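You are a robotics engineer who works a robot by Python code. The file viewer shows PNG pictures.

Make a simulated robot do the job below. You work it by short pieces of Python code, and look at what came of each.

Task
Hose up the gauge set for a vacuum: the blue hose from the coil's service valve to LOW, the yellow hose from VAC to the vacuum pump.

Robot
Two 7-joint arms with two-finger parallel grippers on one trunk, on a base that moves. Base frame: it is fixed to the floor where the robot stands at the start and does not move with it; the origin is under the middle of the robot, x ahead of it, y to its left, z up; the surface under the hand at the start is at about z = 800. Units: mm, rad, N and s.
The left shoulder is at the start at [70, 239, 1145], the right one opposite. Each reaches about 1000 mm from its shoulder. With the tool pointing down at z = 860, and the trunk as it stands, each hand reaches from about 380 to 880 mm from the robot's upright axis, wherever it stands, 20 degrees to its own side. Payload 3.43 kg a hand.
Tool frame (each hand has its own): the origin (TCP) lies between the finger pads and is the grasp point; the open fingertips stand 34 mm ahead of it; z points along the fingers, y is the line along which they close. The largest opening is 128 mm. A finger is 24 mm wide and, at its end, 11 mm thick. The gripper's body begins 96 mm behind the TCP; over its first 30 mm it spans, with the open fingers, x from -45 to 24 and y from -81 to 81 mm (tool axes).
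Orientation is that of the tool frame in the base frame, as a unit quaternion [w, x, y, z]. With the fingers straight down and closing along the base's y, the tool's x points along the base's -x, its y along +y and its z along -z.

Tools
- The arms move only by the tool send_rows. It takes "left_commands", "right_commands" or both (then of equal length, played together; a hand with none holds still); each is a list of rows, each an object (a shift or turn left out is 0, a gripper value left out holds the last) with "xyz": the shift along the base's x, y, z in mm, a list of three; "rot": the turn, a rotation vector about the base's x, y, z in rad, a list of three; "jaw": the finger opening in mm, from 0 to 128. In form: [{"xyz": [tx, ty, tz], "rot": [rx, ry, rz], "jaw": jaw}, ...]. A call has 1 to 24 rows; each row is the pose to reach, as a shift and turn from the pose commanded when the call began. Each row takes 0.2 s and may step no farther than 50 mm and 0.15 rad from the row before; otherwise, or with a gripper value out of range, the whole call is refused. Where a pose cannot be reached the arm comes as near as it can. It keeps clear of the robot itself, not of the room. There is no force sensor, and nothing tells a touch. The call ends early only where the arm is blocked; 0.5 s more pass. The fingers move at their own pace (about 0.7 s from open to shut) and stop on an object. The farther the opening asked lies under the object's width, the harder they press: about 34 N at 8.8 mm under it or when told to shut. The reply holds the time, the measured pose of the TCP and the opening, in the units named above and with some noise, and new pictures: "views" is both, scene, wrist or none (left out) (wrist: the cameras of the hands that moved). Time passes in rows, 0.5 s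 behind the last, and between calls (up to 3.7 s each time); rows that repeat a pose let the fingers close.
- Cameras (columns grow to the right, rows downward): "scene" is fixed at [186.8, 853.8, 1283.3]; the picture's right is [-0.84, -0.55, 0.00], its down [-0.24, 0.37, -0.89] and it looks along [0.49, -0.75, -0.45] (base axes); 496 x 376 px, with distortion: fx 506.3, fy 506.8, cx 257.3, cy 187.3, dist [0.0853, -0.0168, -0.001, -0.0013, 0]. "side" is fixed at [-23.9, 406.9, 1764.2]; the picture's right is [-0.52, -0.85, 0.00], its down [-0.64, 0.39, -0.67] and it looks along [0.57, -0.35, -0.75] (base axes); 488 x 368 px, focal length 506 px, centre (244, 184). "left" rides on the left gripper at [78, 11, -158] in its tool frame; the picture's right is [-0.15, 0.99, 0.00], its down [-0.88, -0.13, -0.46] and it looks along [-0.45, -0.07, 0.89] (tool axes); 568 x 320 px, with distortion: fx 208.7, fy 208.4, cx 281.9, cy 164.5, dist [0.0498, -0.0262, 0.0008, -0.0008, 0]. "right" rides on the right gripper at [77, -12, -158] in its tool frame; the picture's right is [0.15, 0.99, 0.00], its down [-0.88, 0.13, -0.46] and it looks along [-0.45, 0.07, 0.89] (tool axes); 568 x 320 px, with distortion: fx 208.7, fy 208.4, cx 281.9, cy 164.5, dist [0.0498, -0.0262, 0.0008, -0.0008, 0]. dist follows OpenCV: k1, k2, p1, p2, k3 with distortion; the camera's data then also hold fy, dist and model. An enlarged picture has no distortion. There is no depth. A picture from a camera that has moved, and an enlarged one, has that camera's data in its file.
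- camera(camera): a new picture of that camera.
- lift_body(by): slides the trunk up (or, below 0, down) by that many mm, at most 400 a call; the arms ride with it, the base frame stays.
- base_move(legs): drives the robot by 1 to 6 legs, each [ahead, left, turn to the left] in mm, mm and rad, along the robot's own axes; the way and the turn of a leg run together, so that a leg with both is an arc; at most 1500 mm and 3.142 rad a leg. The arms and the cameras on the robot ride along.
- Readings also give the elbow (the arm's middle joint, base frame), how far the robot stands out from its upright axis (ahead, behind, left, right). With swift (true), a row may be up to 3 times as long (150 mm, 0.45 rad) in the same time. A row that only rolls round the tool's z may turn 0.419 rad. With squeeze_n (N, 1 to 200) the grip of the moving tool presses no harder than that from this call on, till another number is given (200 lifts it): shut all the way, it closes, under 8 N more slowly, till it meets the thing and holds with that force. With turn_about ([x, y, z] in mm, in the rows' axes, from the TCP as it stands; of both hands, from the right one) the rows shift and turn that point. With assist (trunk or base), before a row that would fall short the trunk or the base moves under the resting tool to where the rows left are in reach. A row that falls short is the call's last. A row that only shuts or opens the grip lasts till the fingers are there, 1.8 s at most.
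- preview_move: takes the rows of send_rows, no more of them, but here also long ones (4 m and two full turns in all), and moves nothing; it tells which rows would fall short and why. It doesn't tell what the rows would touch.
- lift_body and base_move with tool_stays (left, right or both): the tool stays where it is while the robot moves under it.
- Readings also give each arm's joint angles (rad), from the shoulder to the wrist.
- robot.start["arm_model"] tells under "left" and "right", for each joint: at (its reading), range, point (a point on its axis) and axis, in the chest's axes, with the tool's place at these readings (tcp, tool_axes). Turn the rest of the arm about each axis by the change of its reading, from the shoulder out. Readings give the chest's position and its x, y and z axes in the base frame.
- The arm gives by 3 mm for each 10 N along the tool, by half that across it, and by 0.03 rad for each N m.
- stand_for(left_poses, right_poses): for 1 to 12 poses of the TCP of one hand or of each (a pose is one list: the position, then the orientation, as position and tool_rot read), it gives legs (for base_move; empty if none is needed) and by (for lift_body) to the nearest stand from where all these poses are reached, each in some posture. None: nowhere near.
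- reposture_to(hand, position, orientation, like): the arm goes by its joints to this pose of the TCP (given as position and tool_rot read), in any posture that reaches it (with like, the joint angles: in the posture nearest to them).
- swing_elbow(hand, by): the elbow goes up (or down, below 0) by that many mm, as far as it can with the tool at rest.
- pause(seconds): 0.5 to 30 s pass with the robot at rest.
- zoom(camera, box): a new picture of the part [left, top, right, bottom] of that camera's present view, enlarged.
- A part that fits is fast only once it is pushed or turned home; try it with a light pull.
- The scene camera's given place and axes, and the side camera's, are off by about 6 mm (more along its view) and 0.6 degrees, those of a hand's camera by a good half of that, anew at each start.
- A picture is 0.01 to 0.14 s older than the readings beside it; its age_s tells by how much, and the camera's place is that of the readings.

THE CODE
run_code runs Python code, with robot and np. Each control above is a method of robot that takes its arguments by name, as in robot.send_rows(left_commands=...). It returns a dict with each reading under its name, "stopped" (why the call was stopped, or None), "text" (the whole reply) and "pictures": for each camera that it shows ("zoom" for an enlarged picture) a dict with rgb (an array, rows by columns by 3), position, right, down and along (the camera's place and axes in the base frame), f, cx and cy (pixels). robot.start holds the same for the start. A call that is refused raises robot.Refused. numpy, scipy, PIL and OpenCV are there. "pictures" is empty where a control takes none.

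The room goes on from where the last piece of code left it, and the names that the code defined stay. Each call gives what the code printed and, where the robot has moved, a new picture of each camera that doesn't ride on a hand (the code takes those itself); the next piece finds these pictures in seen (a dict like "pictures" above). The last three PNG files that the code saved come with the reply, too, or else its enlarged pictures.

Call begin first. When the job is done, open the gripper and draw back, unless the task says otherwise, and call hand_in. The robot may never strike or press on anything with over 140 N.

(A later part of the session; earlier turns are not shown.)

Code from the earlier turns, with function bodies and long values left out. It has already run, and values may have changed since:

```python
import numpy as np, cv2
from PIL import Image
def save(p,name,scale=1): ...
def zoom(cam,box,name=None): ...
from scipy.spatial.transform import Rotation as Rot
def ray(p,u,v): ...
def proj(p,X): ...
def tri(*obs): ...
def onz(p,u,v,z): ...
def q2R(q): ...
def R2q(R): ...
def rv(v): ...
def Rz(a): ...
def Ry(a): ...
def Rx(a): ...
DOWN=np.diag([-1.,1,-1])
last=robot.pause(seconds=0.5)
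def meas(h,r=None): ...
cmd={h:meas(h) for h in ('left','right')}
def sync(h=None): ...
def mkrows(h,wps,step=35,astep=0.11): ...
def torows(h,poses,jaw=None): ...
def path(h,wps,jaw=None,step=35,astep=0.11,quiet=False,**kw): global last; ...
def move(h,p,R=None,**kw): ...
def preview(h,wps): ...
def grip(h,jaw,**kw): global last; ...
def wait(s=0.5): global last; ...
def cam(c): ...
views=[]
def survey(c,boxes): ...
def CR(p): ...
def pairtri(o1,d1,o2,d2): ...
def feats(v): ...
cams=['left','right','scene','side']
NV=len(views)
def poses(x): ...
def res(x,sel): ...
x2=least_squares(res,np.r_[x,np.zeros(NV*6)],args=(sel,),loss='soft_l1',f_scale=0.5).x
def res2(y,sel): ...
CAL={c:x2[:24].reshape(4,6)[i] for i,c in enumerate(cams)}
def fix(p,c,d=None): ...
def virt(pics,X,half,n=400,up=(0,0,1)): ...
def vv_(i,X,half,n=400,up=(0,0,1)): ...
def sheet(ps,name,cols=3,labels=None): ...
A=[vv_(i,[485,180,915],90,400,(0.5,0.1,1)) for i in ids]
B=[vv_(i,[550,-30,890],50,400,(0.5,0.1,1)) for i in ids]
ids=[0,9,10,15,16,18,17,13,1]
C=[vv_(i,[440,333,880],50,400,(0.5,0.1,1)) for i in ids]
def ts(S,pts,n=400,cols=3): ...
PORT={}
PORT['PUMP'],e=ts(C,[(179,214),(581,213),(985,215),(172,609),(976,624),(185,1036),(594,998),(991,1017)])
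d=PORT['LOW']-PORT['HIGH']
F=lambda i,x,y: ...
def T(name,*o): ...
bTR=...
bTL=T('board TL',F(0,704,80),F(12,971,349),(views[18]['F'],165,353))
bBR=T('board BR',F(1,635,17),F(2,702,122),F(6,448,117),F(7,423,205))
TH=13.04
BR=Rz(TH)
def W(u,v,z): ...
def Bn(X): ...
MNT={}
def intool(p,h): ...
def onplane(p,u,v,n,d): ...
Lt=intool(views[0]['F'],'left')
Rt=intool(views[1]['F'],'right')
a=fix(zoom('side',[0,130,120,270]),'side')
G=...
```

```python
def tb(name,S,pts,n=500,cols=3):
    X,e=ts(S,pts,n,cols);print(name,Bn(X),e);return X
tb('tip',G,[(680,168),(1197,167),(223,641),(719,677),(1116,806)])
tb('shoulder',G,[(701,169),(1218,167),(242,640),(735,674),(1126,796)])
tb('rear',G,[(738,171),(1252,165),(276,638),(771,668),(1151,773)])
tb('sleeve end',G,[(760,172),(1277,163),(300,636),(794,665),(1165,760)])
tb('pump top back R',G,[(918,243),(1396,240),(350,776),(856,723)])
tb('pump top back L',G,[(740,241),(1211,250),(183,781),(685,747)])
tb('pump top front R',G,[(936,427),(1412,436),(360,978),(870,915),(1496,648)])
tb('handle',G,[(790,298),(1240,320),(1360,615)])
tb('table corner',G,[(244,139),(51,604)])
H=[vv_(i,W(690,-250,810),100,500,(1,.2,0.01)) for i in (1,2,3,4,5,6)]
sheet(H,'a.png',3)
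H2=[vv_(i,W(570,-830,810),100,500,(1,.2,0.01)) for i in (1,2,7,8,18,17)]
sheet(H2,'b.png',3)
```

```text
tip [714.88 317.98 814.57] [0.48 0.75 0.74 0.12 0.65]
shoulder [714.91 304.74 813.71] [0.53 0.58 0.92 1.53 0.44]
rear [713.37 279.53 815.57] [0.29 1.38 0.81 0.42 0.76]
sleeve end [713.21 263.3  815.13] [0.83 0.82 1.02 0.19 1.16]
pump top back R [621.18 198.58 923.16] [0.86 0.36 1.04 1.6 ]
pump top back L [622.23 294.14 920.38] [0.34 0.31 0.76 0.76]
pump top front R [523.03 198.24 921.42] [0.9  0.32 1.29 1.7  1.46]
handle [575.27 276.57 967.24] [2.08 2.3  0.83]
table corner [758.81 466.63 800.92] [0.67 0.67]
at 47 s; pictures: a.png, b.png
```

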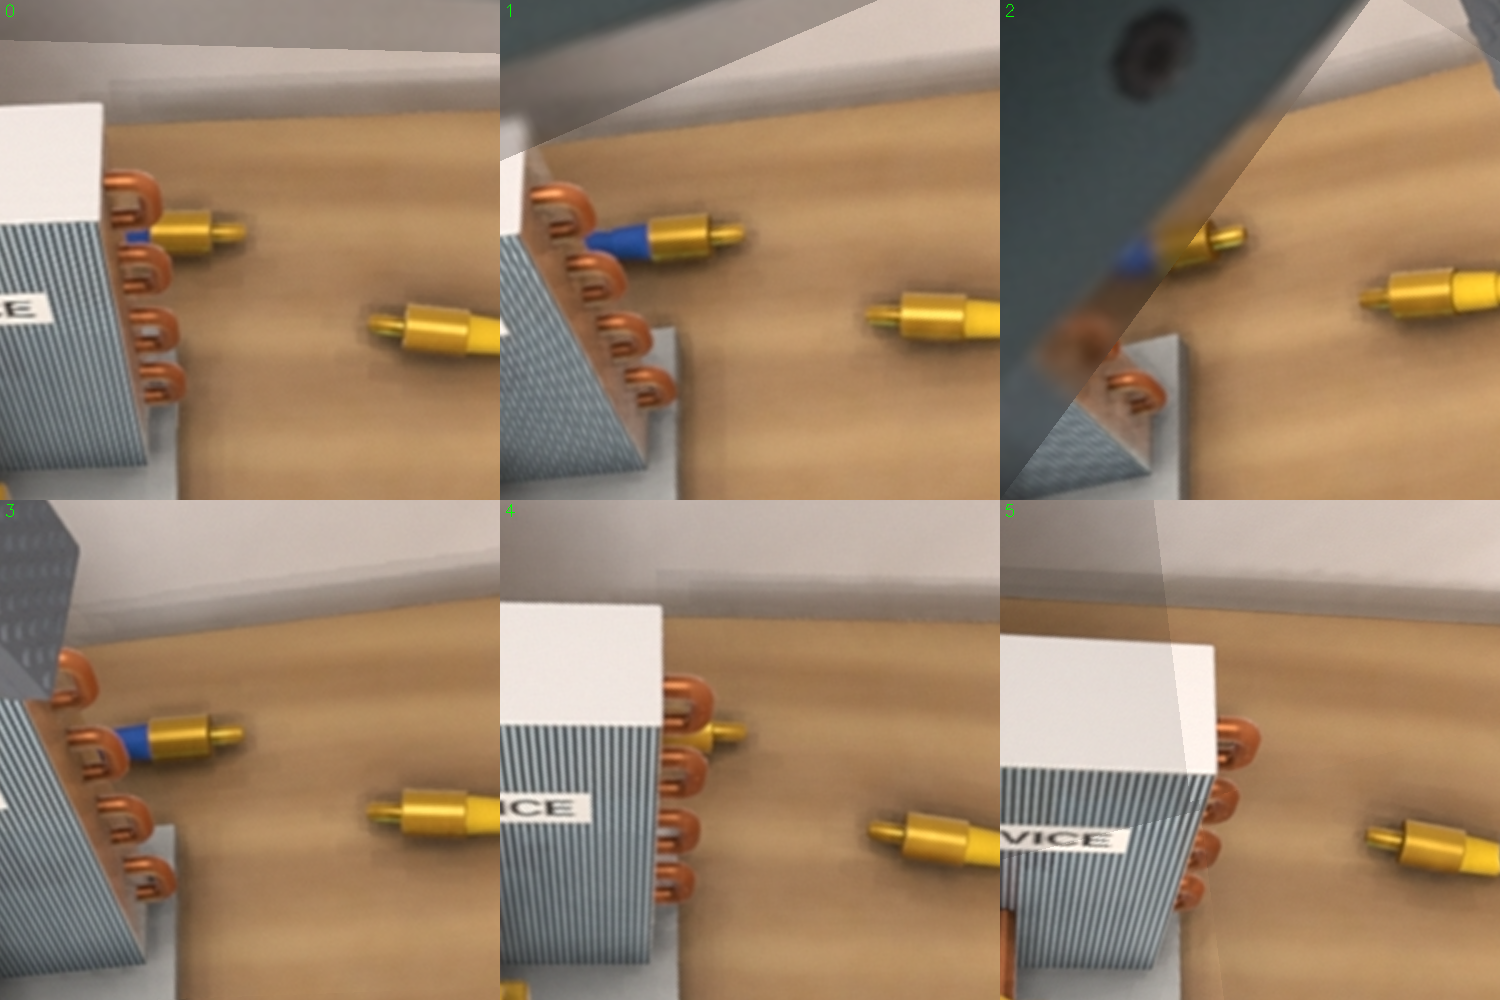

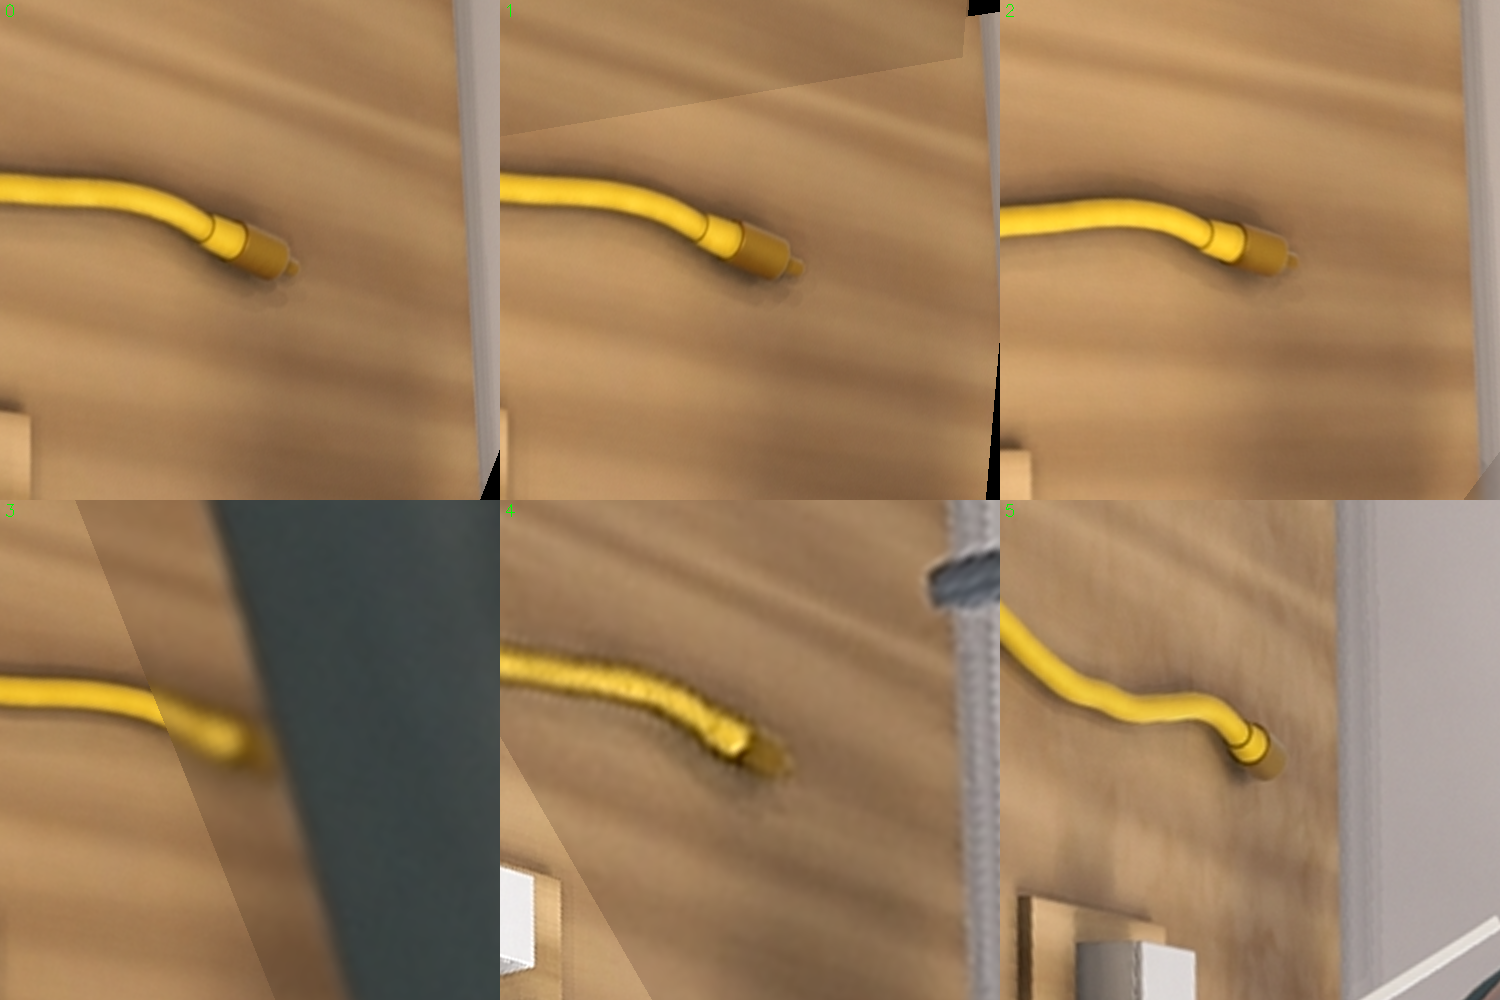

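```python
tb('blueR tip',H,[(246,232),(745,234),(1246,235),(243,735),(747,733)])
tb('blueR sh',H,[(211,231),(709,235),(207,735)])
tb('blueR rear',H,[(648,240),(149,739)])
tb('yelL tip',H,[(368,324),(865,316),(1360,299),(366,812),(868,830),(1366,836)])
tb('yelL rear',H,[(469,333),(966,317),(1453,290),(467,812),(968,840),(1465,851)])
tb('yelR tip',H2,[(296,269),(801,269),(1297,261)])
tb('yelR rear',H2,[(238,244),(737,243),(1238,244),(733,742),(1254,747)])
AM=robot.start['arm_model']
def FK(h,r=None,q=None):
    r=r or last;m=AM[h];q=np.array(r[h+'_joint angles']) if q is None else q
    R=np.eye(3);t=np.zeros(3);pts=[]
    for i in range(7):
        p=np.array(m['point'][i]);a=np.array(m['axis'][i]);a=a/np.linalg.norm(a)
        pts.append(R@p+t);Ri=rv(a*(q[i]-m['at'][i]));t=t+R@(p-Ri@p);R=R@Ri
    pts.append(R@np.array(m['tcp'])+t)
    C=np.array(r['chest axes']).T;return np.array(pts)@C.T+np.array(r['chest position'])
def boxpts(lo,hi,s=8):
    ax=[np.linspace(l,h_,max(2,int((h_-l)/s)+2)) for l,h_ in zip(lo,hi)]
    g=np.stack(np.meshgrid(*ax,indexing='ij'),-1).reshape(-1,3)
    on=((abs(g-lo)<1e-6)|(abs(g-hi)<1e-6)).any(1);return g[on]
def cylpts(r,z0,z1):
    return np.array([[r*np.cos(a),r*np.sin(a),z] for z in np.linspace(z0,z1,6) for a in np.linspace(0,6.28,30)])
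def handpts(h,gap):
    s=1 if h=='left' else -1;g=gap/2;parts={}
    f=np.vstack([boxpts([-12,g,-5],[12,g+11,34],5),boxpts([-12,g,-96],[12,g+17,-5])]);parts['fing']=np.vstack([f,f*[1,-1,1]])
    w=max(69,g+17);parts['body']=np.vstack([boxpts([-45,-w,-115],[24,w,-96]),boxpts([-45,-70,-150],[27,70,-115])])
    parts['wrist']=np.vstack([cylpts(46,-200,-150),cylpts(58,-290,-200)])
    t,R=MNT[h];parts['cam']=np.vstack([boxpts([-23,-23,-32],[23,23,2])@R.T+t,boxpts([40,-15+6*s,-200],[70,15+6*s,-165])])
    return parts
OB={'table':([190,-1005,700],[758,467,803.5]),'wall':([775,-2000,0],[900,2000,3000]),'wallR':([-500,-1200,0],[900,-1015,3000]),
 'coil':([595,-210,803],[636,-57,987]),'coilbends':([600,-228,830],[631,-39,975]),'coilplate':([519,-222,803],[655,-45,815]),
 'valve':([533,-171,812],[563,-140,904]),'svcport':([515.5,-166,862],[535,-145,883]),
 'block':([533,0,812],[572,128,906]),'gauges':([535,-12,915],[568,140,992]),
 'pLOW':([515.5,98,861],[535,119,882]),'pVAC':([515.5,54,861],[535,74,882]),'pHIGH':([515.5,9,861],[535,30,882]),
 'pump':([520,195,803],[625,297,924]),'pPUMP':([501.6,221,862],[522,241,882]),'motor':([520,295,803],[627,430,918]),'handle':([563,265,900],[587,412,978]),'cap':([568,212,920],[597,241,942]),
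 'comp':([250,-1000,803],[520,-760,1030]),'studs':([210,-720,803],[520,-290,860])}
bU=(bTL-bTR)/np.linalg.norm(bTL-bTR);bD=(bBR-bTR);bD-=bU*(bD@bU);bH=np.linalg.norm(bD);bD/=bH;bN=np.cross(bU,bD);bW=np.linalg.norm(bTL-bTR)
def boxd(P,lo,hi):
    lo=np.array(lo);hi=np.array(hi);d=np.maximum(lo-P,P-hi);return np.linalg.norm(np.maximum(d,0),axis=1)+np.minimum(d.max(1),0)
def obsd(P):
    Pb_=Bn(P);o={k:boxd(Pb_,*b) for k,b in OB.items()}
    Q=(P-bTR)@np.stack([bU,bD,bN],1);o['board']=boxd(Q,[0,0,-3],[bW,bH,3])
    return o
def clear(h,p,R,gap=18,elbow=None,thr=25,pr=True):
    out=[]
    for k,P in handpts(h,gap).items():
        for n,d in obsd(P@R.T+p).items(): out.append((round(float(d.min()),1),k,n))
    if elbow is not None:
        w=p-236*R[:,2];P=w+np.linspace(0,1,20)[:,None]*(np.array(elbow)-w)
        for n,d in obsd(P).items(): out.append((round(float(d.min()-60),1),'fore',n))
    out.sort();o=[x for x in out if x[0]<thr] or out[:1]
    if pr: print(h,o)
    return out
def now(h,thr=25):
    p,R=meas(h);print(h,'bench',Bn(p),'elbow',Bn(last[h+'_elbow']));return clear(h,p,R,last[h+'_finger_gap'],last[h+'_elbow'],thr)
def draw(p,P,col=(0,255,0),sc=1,im=None):
    im=cv2.resize(p['rgb'],None,fx=sc,fy=sc,interpolation=cv2.INTER_CUBIC) if im is None else im
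    P=np.atleast_2d(P);P=P[(P-p['position'])@p['along']>10]
    for u,v in np.atleast_2d(proj(p,P)):
        if abs(u)<5000 and abs(v)<5000: cv2.circle(im,(int(round((u+.5)*sc-.5)),int(round((v+.5)*sc-.5))),0,col,-1)
    return im
def edges(lo,hi,s=2):
    g=boxpts(lo,hi,s);return g[((abs(g-lo)<1e-6)|(abs(g-hi)<1e-6)).sum(1)>=2]
OE=np.vstack([edges(*b,4) for k,b in OB.items() if k not in('wall','wallR','table')])@BR.T
p=fix(robot.start['pictures']['side'],'side');im=None
for h in ('left','right'):
    pp,RR=meas(h,robot.start);im=draw(p,np.vstack(list(handpts(h,128).values()))@RR.T+pp,(255,0,255),3,im)
im=draw(p,OE,(0,255,0),3,im);Image.fromarray(im).save('a.png')
p=views[17]['F'];Image.fromarray(draw(p,OE,(0,255,0),3)).save('b.png')
print(FK('left'),last['left_elbow'])
```

```text
blueR tip [ 696.89 -248.65  811.17] [0.6  0.14 0.49 0.97 0.47]
blueR sh [ 693.65 -234.84  818.56] [0.41 0.35 0.6 ]
blueR rear [ 692.3  -211.29  821.82] [0.18 0.18]
yelL tip [ 653.19 -294.73  812.41] [0.16 0.51 0.73 0.33 0.25 0.08]
yelL rear [ 645.51 -332.5   817.49] [0.62 0.31 0.22 0.26 0.76 0.57]
yelR tip [ 566.86 -858.82  809.37] [0.21 0.23 0.28]
yelR rear [ 569.86 -818.4   814.13] [0.4  1.06 1.29 2.64 1.12]
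[[  68.9   163.2  1145.06]
 [  68.91  239.3  1145.04]
 [ 100.13  360.26 1175.41]
 [ 199.05  631.54 1262.75]
 [ 288.06  590.92 1318.32]
 [ 443.66  450.28 1409.93]
 [ 443.71  450.18 1354.93]
 [ 443.8   449.96 1173.93]] [199.6, 631.5, 1260.2]
at 47 s; pictures: a.png, b.png
```

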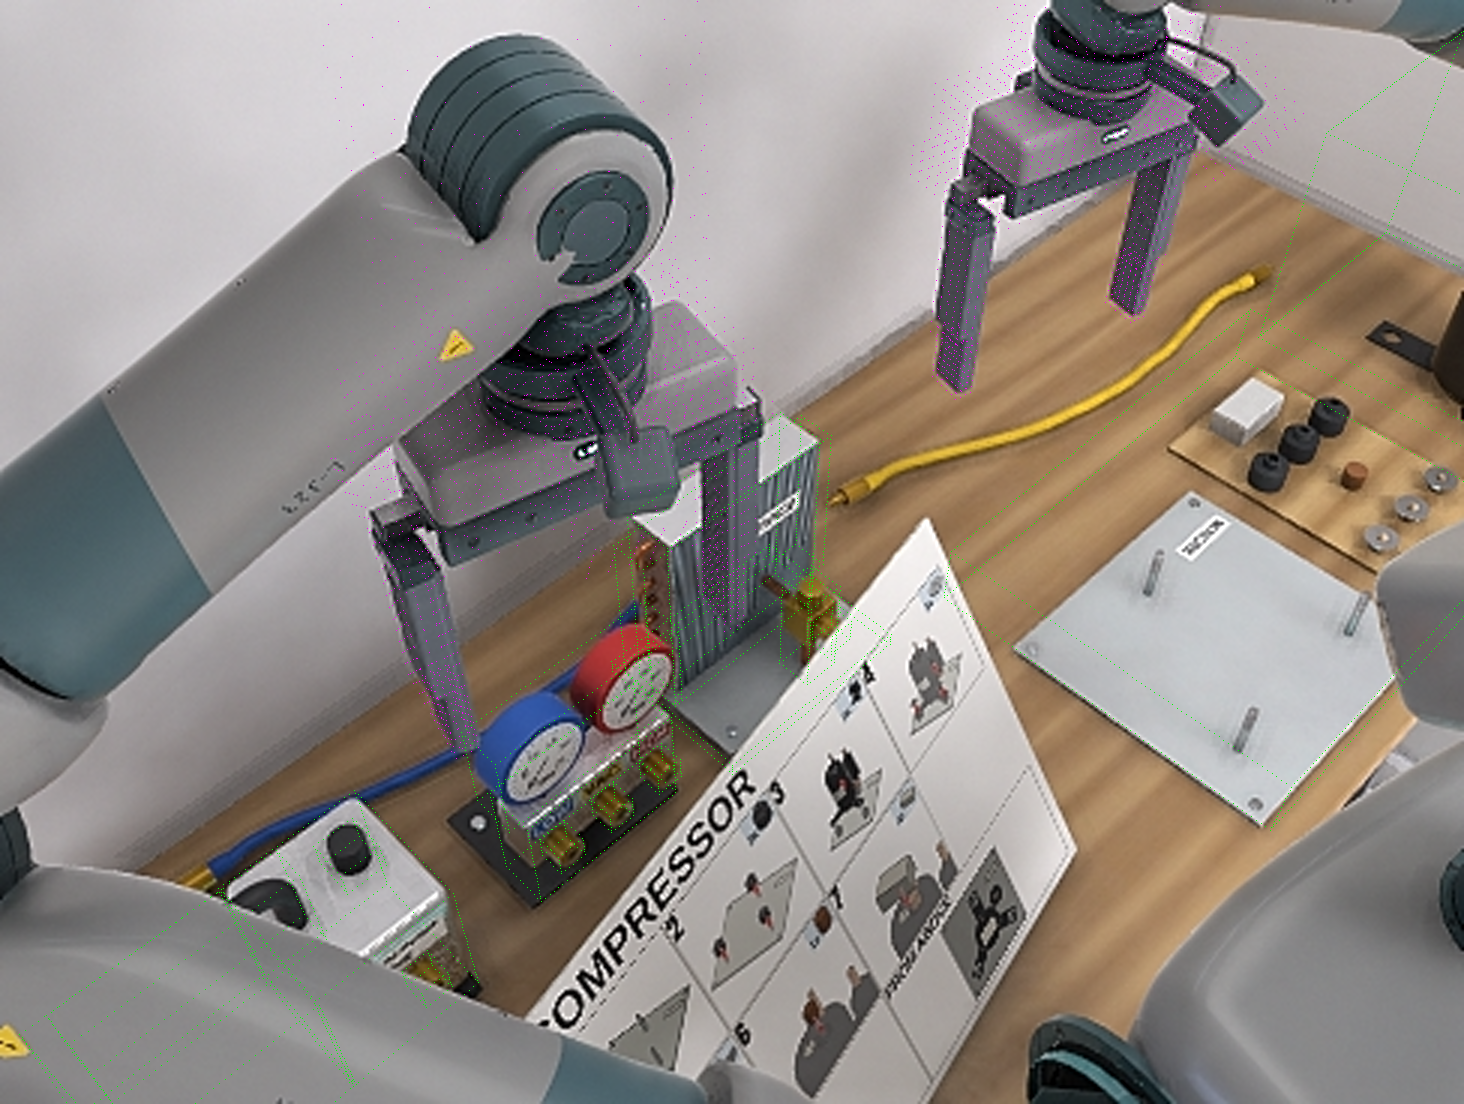

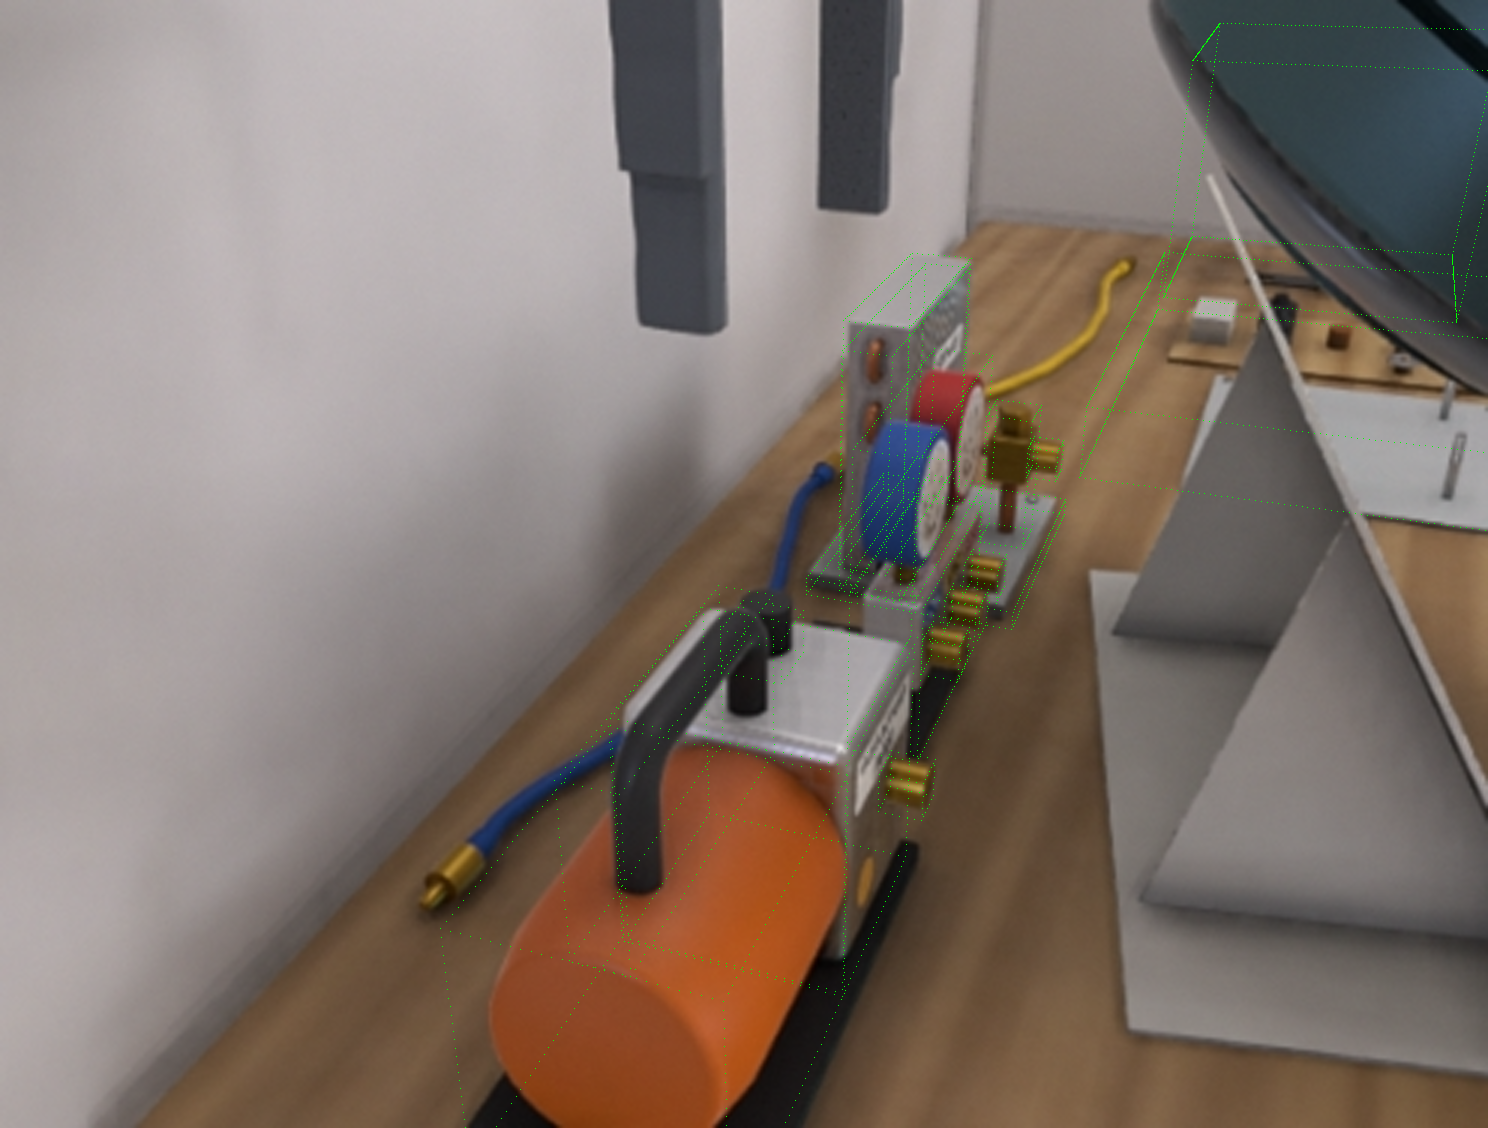

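```python
RT0=np.diag([1.,-1,-1])
def ori(psi,pitch=0,roll=0): return BR@Rz(psi)@Rx(roll)@Ry(pitch)@RT0
def tcp_for(C,R,zt=26,xt=0): return np.array(C)-R@np.array([xt,0,zt])
def now(h,thr=25):
    p,R=meas(h);P=FK(h);U=P[1]+np.linspace(0,1,20)[:,None]*(P[3]-P[1])
    up=min((round(float(d.min()-75)),n) for n,d in obsd(U).items())
    print(h,'bench',Bn(p),'elbow',Bn(last[h+'_elbow']),'upper',up);return clear(h,p,R,last[h+'_finger_gap'],last[h+'_elbow'],thr)
for pit,rol in [(25,0),(30,0),(30,5),(30,8),(35,5),(35,10)]:
    R=ori(-90,pit,rol);print(pit,rol,end=' ');clear('right',tcp_for(W(697,-224,812),R,29),R,34)
for rol in (0,-5,-8):
    R=ori(90,0,rol);print(rol,end=' ');clear('left',tcp_for(W(705,222,813),R,27),R,34)
for rol in (0,10,20,30):
  for du in (0,-25):
    R=ori(0,0,rol);print('SVC',rol,du,end=' ');clear('right',tcp_for(PORT['SVC']+W(-15+du,0,0),R,27),R,18)
for k in ('LOW','VAC','PUMP'):
  for du in (0,-25):
    R=ori(0,0,0);print(k,du,end=' ');clear('left',tcp_for(PORT[k]+W(-15+du,0,0),R,27),R,18)
last=robot.lift_body(by=110);sync();print(last['text'])
path('right',[(W(520,-450,1250),ori(60)),(W(560,-450,1200),ori(-15)),(W(620,-400,1100),ori(-90,10,5))],jaw=40)
now('right');
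```

```text
25 0 right [(-1.1, 'fing', 'table'), (8.0, 'body', 'coilbends'), (8.0, 'body', 'wall'), (14.0, 'fing', 'coilplate'), (20.1, 'wrist', 'wall')]
30 0 right [(-1.8, 'fing', 'table'), (8.0, 'body', 'wall'), (14.0, 'fing', 'coilplate'), (19.5, 'body', 'coilbends'), (20.1, 'wrist', 'wall')]
30 5 right [(-4.2, 'fing', 'table'), (13.6, 'fing', 'coilplate'), (17.7, 'body', 'wall'), (19.5, 'body', 'coilbends')]
30 8 right [(-5.6, 'fing', 'table'), (13.2, 'fing', 'coilplate'), (19.5, 'body', 'coilbends'), (23.1, 'body', 'wall')]
35 5 right [(-4.9, 'fing', 'table'), (13.6, 'fing', 'coilplate'), (17.0, 'body', 'wall')]
35 10 right [(-7.2, 'fing', 'table'), (12.9, 'fing', 'coilplate')]
0 left [(-0.0, 'body', 'wall'), (2.5, 'fing', 'table'), (12.1, 'wrist', 'wall'), (16.3, 'body', 'pump')]
-5 left [(0.1, 'fing', 'table'), (5.5, 'body', 'pump'), (12.0, 'body', 'wall')]
-8 left [(-1.3, 'fing', 'table'), (1.2, 'body', 'pump'), (18.8, 'body', 'wall'), (19.0, 'body', 'cap')]
SVC 0 0 right [(3.0, 'fing', 'svcport'), (10.0, 'wrist', 'board'), (14.6, 'body', 'board'), (20.5, 'fing', 'valve')]
SVC 0 -25 right [(-2.9, 'body', 'board'), (-0.6, 'wrist', 'board')]
SVC 10 0 right [(3.0, 'fing', 'svcport'), (11.8, 'body', 'board'), (20.5, 'fing', 'valve'), (24.7, 'wrist', 'board')]
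SVC 10 -25 right [(-2.8, 'body', 'board'), (9.1, 'wrist', 'board')]
SVC 20 0 right [(3.0, 'fing', 'svcport'), (11.8, 'body', 'board'), (20.5, 'fing', 'valve')]
SVC 20 -25 right [(-2.2, 'body', 'board')]
SVC 30 0 right [(3.0, 'fing', 'svcport'), (20.5, 'fing', 'valve')]
SVC 30 -25 right [(14.5, 'body', 'board')]
LOW 0 left [(3.0, 'fing', 'pLOW'), (10.7, 'body', 'gauges'), (14.6, 'fing', 'pVAC'), (20.5, 'fing', 'block'), (22.5, 'fing', 'gauges')]
LOW -25 left [(26.0, 'body', 'board')]
VAC 0 left [(3.1, 'fing', 'pVAC'), (10.8, 'body', 'gauges'), (14.2, 'fing', 'pHIGH'), (14.4, 'fing', 'pLOW'), (20.6, 'fing', 'block'), (22.6, 'fing', 'gauges')]
VAC -25 left [(18.0, 'body', 'board'), (24.0, 'wrist', 'board')]
PUMP 0 left [(2.9, 'fing', 'pPUMP'), (21.3, 'fing', 'pump')]
PUMP -25 left [(27.9, 'fing', 'pPUMP')]
clock: 49.4
left_position: [449.3, 450.1, 1280.2]
left_tool_rot: [-0.001, -0.09, 0.996, -0.002]
left_finger_gap: 127.7
left_joint angles: [2.367, 1.222, -1.805, 1.895, -1.134, 1.969, -2.231]
left_elbow: [198.4, 631.3, 1373.6]
right_position: [479.6, -380.0, 1310.5]
right_tool_rot: [-0.002, 0.501, 0.866, -0.002]
right_finger_gap: 127.9
right_joint angles: [2.389, 1.04, -1.834, 1.841, -1.051, 1.895, -1.26]
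right_elbow: [243.9, -591.4, 1428.9]
trunk travel left (down, up): [-735.0, 205.0]
robot x, y, heading: [-1.6, 0.5, -0.002]
stands out: [556.0, 299.0, 709.0, 672.0]
chest position: [4.2, 0.5, 1254.3]
chest axes: [[1.0, 0.0, -0.0031], [0.0, 1.0, -0.0003], [0.0031, 0.0003, 1.0]]
right at [ 691.8 -249.8 1101.1] err [-2.46 -0.01  1.1 ] [0.   0.01 0.  ] gap 40.4 q [ 2.05  0.63 -2.19  1.46 -1.    1.18  1.94]
right bench [ 617.6  -399.45 1101.1 ] elbow [ 283.   -546.45 1402.  ] upper (357, 'comp')
right [(95.6, 'body', 'wall')]
at 57 s; pictures: scene, side
```

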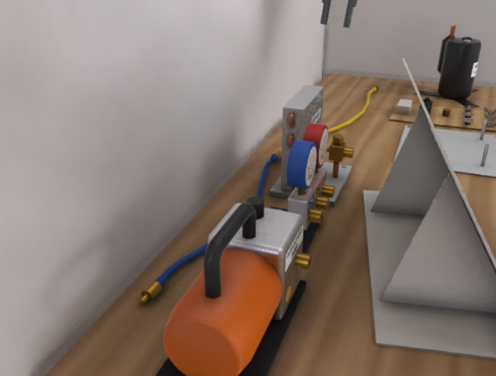

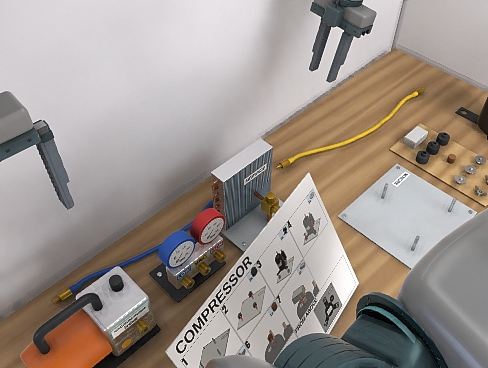

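```python
def shot(c,X,half,n=500,up=None,full=True):
    """zoomed, calibrated picture of camera c around the point X"""
    f0=cam(c);F0=fix(f0,c);uv=proj(F0,X);dist=(np.array(X)-F0['position'])@F0['along']
    H_,W_=f0['rgb'].shape[:2];r=max(half*F0['f']/dist*1.15,H_/12);rx=r*W_/H_
    b=[int(max(0,uv[0]-rx)),int(max(0,uv[1]-r)),int(min(W_,uv[0]+rx)),int(min(H_,uv[1]+r))]
    z=fix(zoom(c,b),c)
    if up is None: up=(0,0,1) if c in('scene','side') else -F0['down']
    v=virt([F0,z],X,half,n,up);v['cam']=c;v['raw']=z;v['F']=F0;return v
def mark(p,P,col=(0,255,0),r=0):
    q=dict(p);im=p['rgb'].copy()
    for u,v in np.atleast_2d(proj(p,P)): cv2.circle(im,(int(round(u)),int(round(v))),r,col,-1)
    q['rgb']=im;return q
R=ori(-90,30,3);Cg=W(697,-225,813)
move('right',W(670,-320,980),R,jaw=36)
move('right',tcp_for(Cg,R,100),R);now('right');wait()
a=shot('right',Cg,60);b=shot('side',Cg,100);c=shot('scene',Cg,100)
p,Rm=meas('right');FE=np.vstack([edges([-12,18,-5],[12,29,34]),edges([-12,-29,-5],[12,-18,34])])@Rm.T+p
sheet([mark(a,FE),mark(b,FE),mark(c,FE)],'a.png');save(a['F'],'b.png',2)
```

```text
right at [ 724.4 -160.7  980.6] err [-0.52 -0.12  0.6 ] [-0.    0.01  0.01] gap 35.6 q [ 1.68  0.54 -2.    1.19 -0.79  1.08  1.7 ]
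right at [ 736.  -111.7  899.4] err [-0.66 -0.03 -0.08] [-0.    0.    0.01] gap 35.6 q [ 1.54  0.41 -2.    1.05 -0.81  1.    1.66]
right bench [ 691.82 -274.88  899.4 ] elbow [ 374.91 -479.35 1228.1 ] upper (269, 'comp')
right [(16.5, 'body', 'wall')]
at 61 s; pictures: scene, side, a.png, b.png
```

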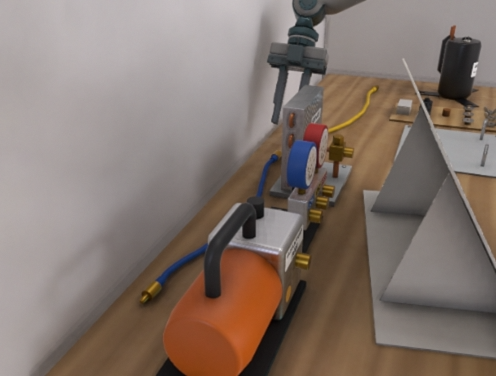

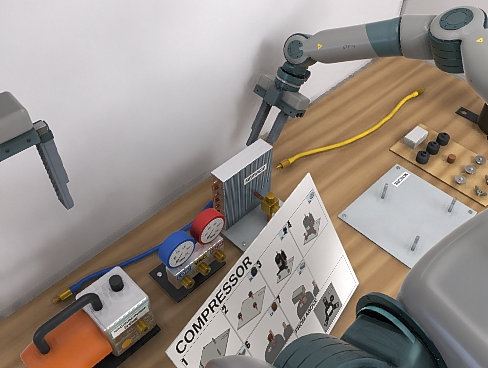

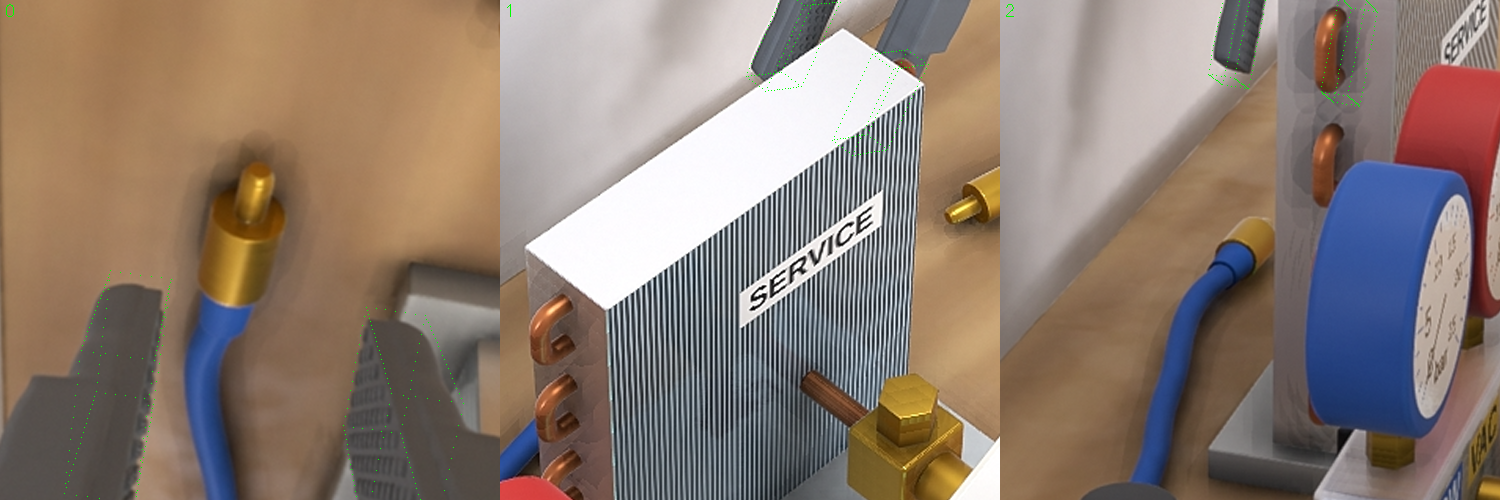

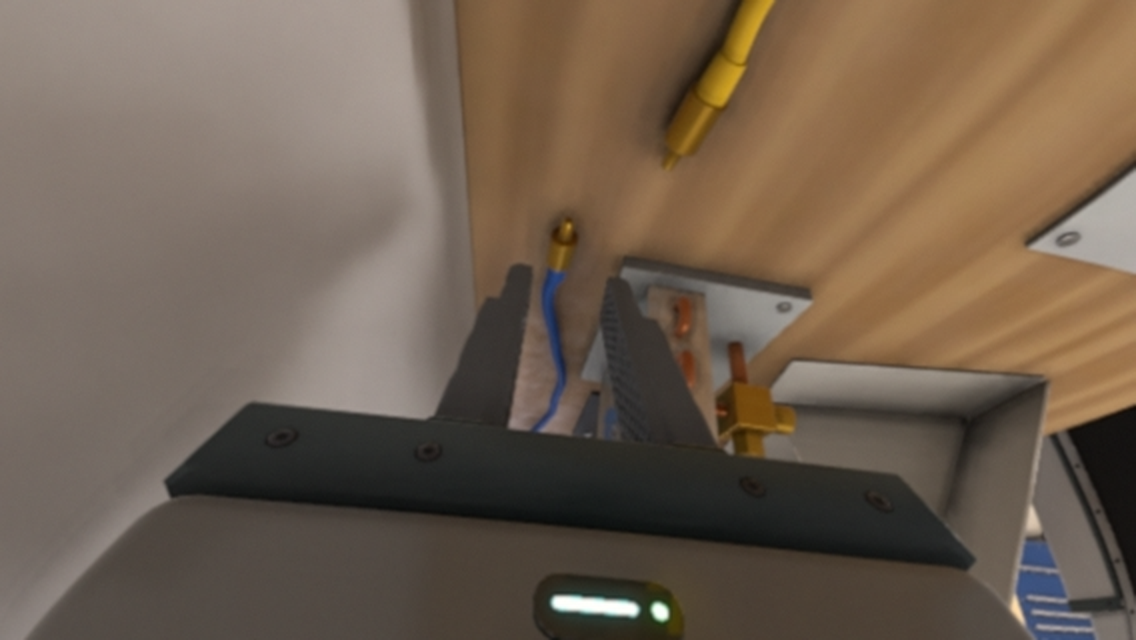

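```python
X,e=tri((a,259,171),(H[0],246,232),(H[1],245,234),(H[3],243,235),(H[4],247,233));print('tip',Bn(X),e)
Xs,e=tri((a,250,212),(H[0],209,231),(H[1],208,235),(H[3],206,235));print('sh',Bn(Xs),e)
Xy,e=tri((a['F'],668/2,165/2),(b,947,215) if 0 else (b,447,215),(H[0],368,324),(H[3],366,312));print('ytip',Bn(Xy),e)
Cg=W(697.5,-224,813)
move('right',tcp_for(Cg,R,50),R,step=15);now('right');wait()
a=shot('right',Cg,60);c=shot('scene',Cg,60)
p,Rm=meas('right');FE=np.vstack([edges([-12,18,-5],[12,29,34]),edges([-12,-29,-5],[12,-18,34])])@Rm.T+p
sheet([mark(a,FE),mark(c,FE)],'a.png',2)
```

```text
tip [ 697.84 -248.44  810.13] [0.7  0.51 0.34 0.97 0.82]
sh [ 699.09 -233.39  809.91] [0.88 0.63 0.16 0.99]
ytip [ 654.21 -295.46  811.18] [1.53 1.5  0.78 1.11]
right at [732.7 -86.3 856.5] err [-0.79 -0.59  0.26] [-0.    0.01  0.01] gap 35.6 q [ 1.47  0.35 -2.    1.   -0.81  0.96  1.65]
right bench [ 694.33 -249.39  856.5 ] elbow [ 382.75 -458.38 1198.3 ] upper (259, 'board')
right [(13.9, 'body', 'wall'), (16.3, 'fing', 'table'), (18.8, 'fing', 'coilplate')]
at 62 s; pictures: scene, side, a.png
```

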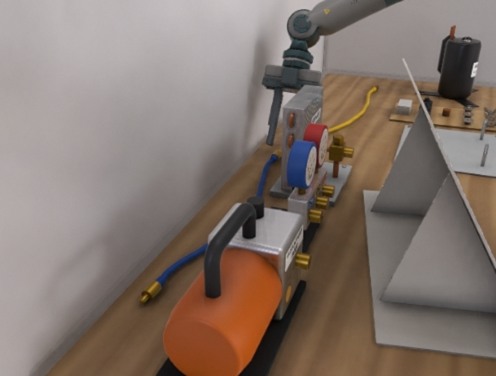

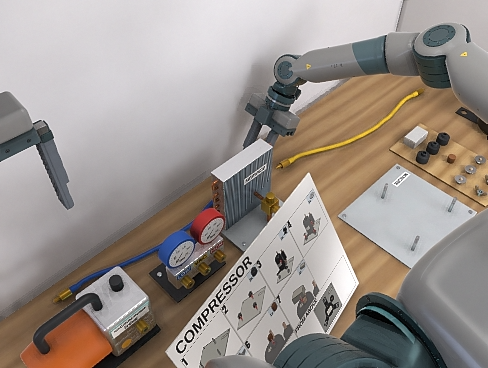

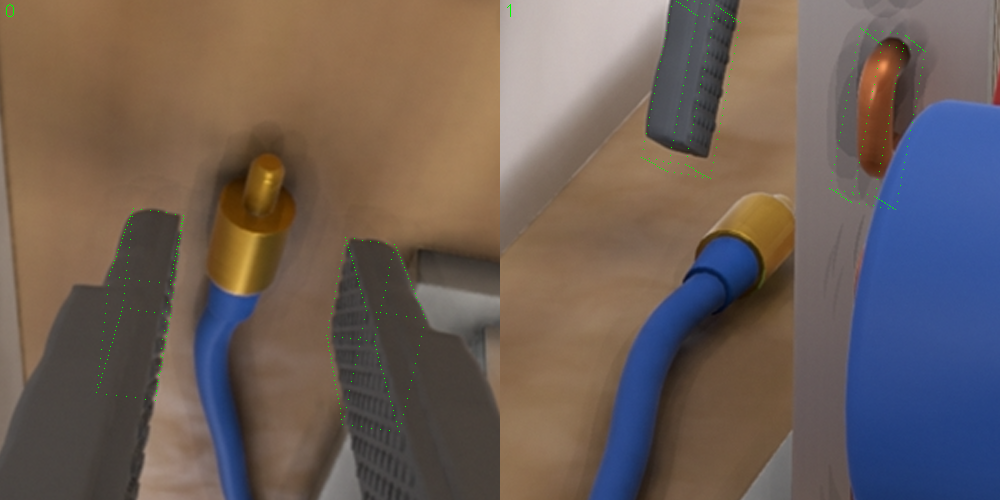

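```python
Cg=W(699,-220,814.5)
clear('right',tcp_for(Cg,R,28),R,36)
move('right',tcp_for(Cg,R,28),R,step=8)
grip('right',0,squeeze_n=20)
a=shot('right',Cg,40);c=shot('scene',Cg,40)
p,Rm=meas('right');g=last['right_finger_gap']/2;FE=np.vstack([edges([-12,g,-5],[12,g+11,34]),edges([-12,-g-11,-5],[12,-g,34])])@Rm.T+p
sheet([mark(a,FE),mark(c,FE)],'a.png',2)
```

```text
right [(-1.7, 'fing', 'table'), (11.9, 'body', 'wall'), (14.9, 'fing', 'coilplate'), (15.0, 'body', 'coilbends')]
right at [732.8 -71.8 838.7] err [ 0.26 -1.26 -0.02] [-0.    0.01  0.01] gap 35.6 q [ 1.44  0.32 -2.    0.96 -0.82  0.94  1.65]
right gap 16.5 None
at 65 s; pictures: scene, side, a.png
```

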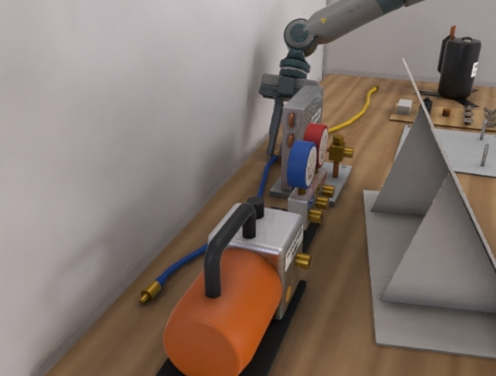

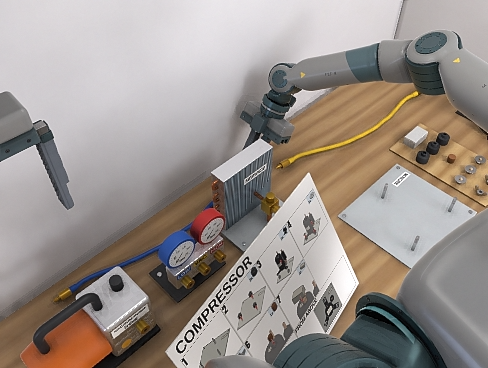

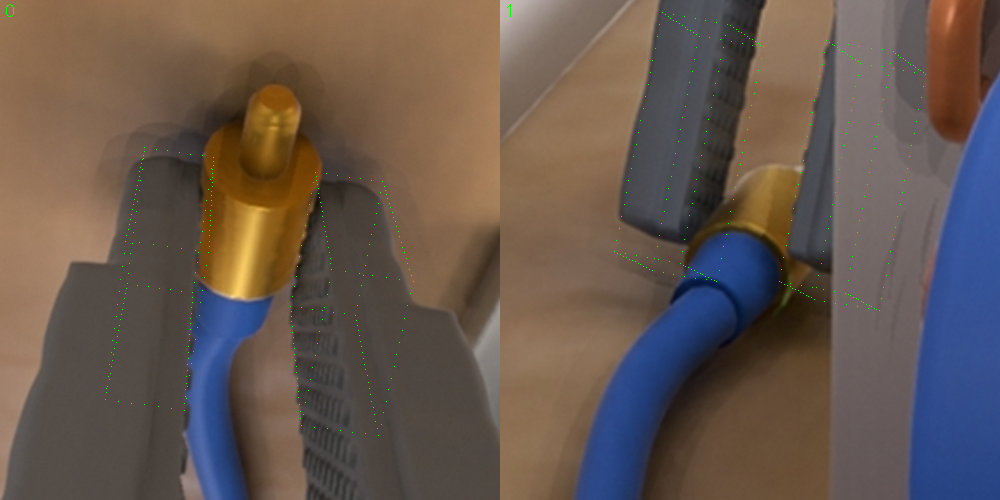

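```python
p0=cmd['right'][0].copy()
path('right',[(p0+W(0,0,3),R),(p0+W(2,-70,3),R),(p0+W(2,-70,0.5),R)],step=10)
grip('right',36)
move('right',cmd['right'][0]+W(0,0,45),R,step=15)
R=ori(-90,0,3);Cg=W(701,-290,811)
move('right',tcp_for(Cg,R,75),R);now('right');wait()
a=shot('right',Cg,45);c=shot('scene',Cg,60);b=shot('side',Cg,60)
sheet([a,c,b],'a.png',3)
```

```text
right at [ 750.  -138.3  839.9] err [-0.28 -0.02  0.68] [0.   0.   0.01] gap 16.5 q [ 1.42  0.38 -1.96  0.86 -0.8   1.04  1.51]
right gap 35.6 None
right at [ 748.8 -138.3  886.5] err [-1.48 -0.02  2.28] [-0.    0.    0.01] gap 35.6 q [ 1.5   0.41 -1.96  0.95 -0.81  1.06  1.58]
right at [ 744.3 -125.1  887. ] err [-0.23  0.14  1.1 ] [0.   0.01 0.  ] gap 35.6 q [ 1.68  0.24 -2.22  1.15 -1.2   1.02  2.12]
right bench [ 696.88 -289.81  887.  ] elbow [ 410.85 -417.26 1279.2 ] upper (260, 'board')
right [(13.0, 'body', 'wall'), (18.1, 'body', 'coilbends')]
at 72 s; pictures: scene, side, a.png
```

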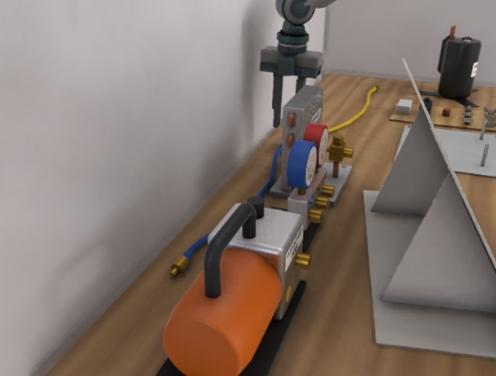

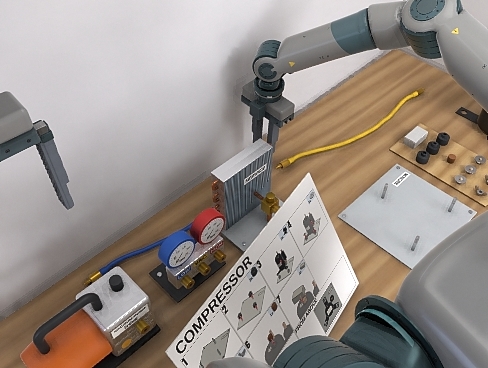

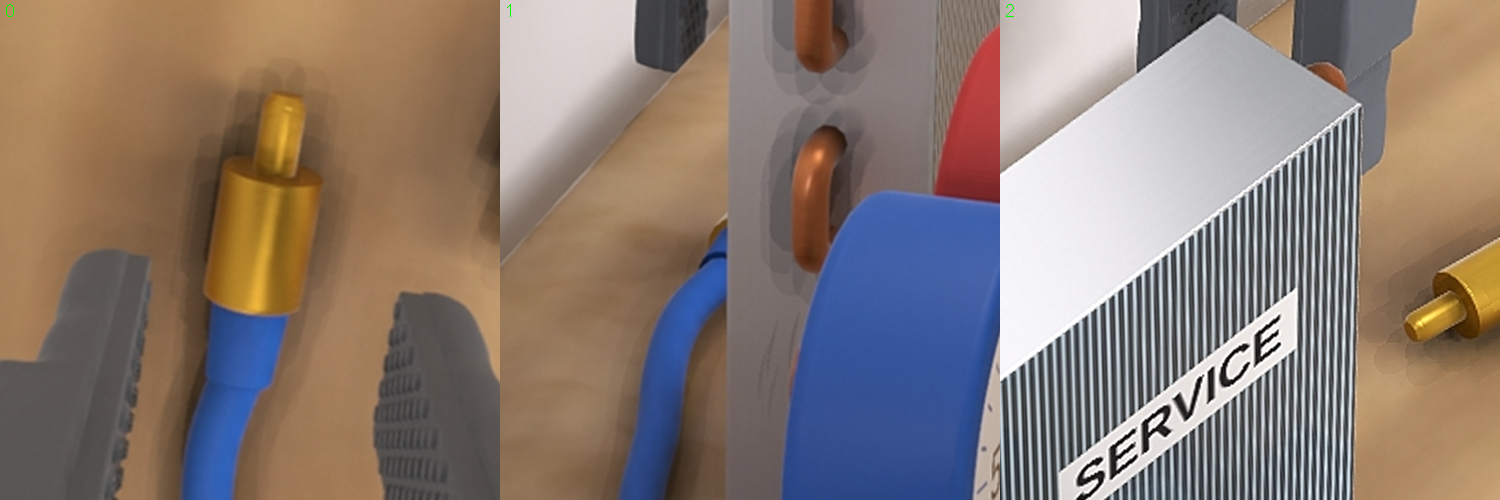

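```python
from scipy.ndimage import map_coordinates, gaussian_filter
from scipy.optimize import minimize
def basis(d):
    d=np.array(d,float)/np.linalg.norm(d);a=np.cross(d,[0,0,1.]) if abs(d[2])<0.9 else np.cross(d,[1.,0,0]);a/=np.linalg.norm(a);return d,a,np.cross(d,a)
def cylout(p,O,d,r,s0,s1,n=40):
    """outline points: two side lines and two rims"""
    d,e1,e2=basis(d);w=p['position']-O;w=w-d*(w@d);L=np.linalg.norm(w);w/=L;t=np.cross(d,w);c=r/L
    out=[]
    for sg in (1,-1): out.append(O+r*(c*w+sg*np.sqrt(1-c*c)*t)+np.linspace(s0,s1,n)[:,None]*d)
    th=np.linspace(0,2*np.pi,2*n)[:,None]
    for s in (s0,s1): out.append(O+s*d+r*(np.cos(th)*e1+np.sin(th)*e2))
    return out
PL=dict(rb=9.0,lb=25.0,rp=3.9,lp=14.0)
def plugpts(p,S,d):
    return np.vstack(cylout(p,S,d,PL['rb'],-PL['lb'],0,20)+cylout(p,S,d,PL['rp'],0,PL['lp'],12))
def sockpts(p,S,d):
    return np.vstack(cylout(p,S,d,10.3,0,19,20)+cylout(p,S,d,4.2,0,0.01,10)[2:3])
S=onz(a,272,172,810);Rr=onz(a,254,300,810);Tp=onz(a,285,98,810)
print(Bn(S),Bn(Rr),Bn(Tp));d=(Tp-Rr)/np.linalg.norm(Tp-Rr);print(np.degrees(np.arctan2(Bn(d)[1],Bn(d)[0])))
a2=virt([a['raw']],S,30,700,-a['down'])
sheet([mark(a2,plugpts(a2,S,d),r=1)],'a.png',1)
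```

```text
[ 699.22 -304.63  810.  ] [ 698.72 -280.18  810.  ] [ 699.04 -318.18  810.  ]
-89.51878963944142
at 72 s; pictures: a.png
```

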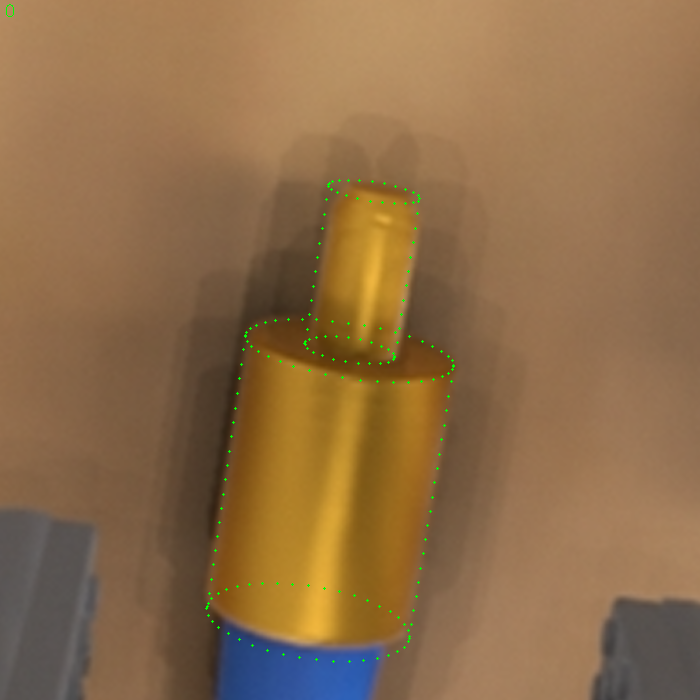

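```python
PL['lb']=24.0
R=ori(-89.5,0,2.5);Cg=W(699,-290,810)
clear('right',tcp_for(Cg,R,27),R,36)
move('right',tcp_for(Cg,R,40),R,step=15)
move('right',tcp_for(Cg,R,27),R,step=6)
a0=shot('right',Cg,35)
grip('right',0,squeeze_n=200)
a=shot('right',Cg,35);c=shot('scene',Cg,40)
def fingers(h):
    p,Rm=meas(h);g=last[h+'_finger_gap']/2;return np.vstack([edges([-12,g,-5],[12,g+11,34]),edges([-12,-g-11,-5],[12,-g,34])])@Rm.T+p
sheet([a0,mark(a,fingers('right')),mark(c,fingers('right'))],'a.png',3)
```

```text
right [(-1.8, 'fing', 'table'), (12.0, 'body', 'wall'), (17.6, 'body', 'coilbends')]
right at [ 744.2 -124.2  850.5] err [-0.51  1.01  0.54] [ 0.    0.01 -0.  ] gap 35.6 q [ 1.61  0.23 -2.19  1.1  -1.25  1.02  2.1 ]
right at [ 744.3 -126.   839. ] err [-0.96 -0.92  2.03] [ 0.    0.01 -0.  ] gap 35.6 q [ 1.59  0.23 -2.19  1.07 -1.25  1.01  2.09]
right gap 16.5 None
at 75 s; pictures: scene, side, a.png
```

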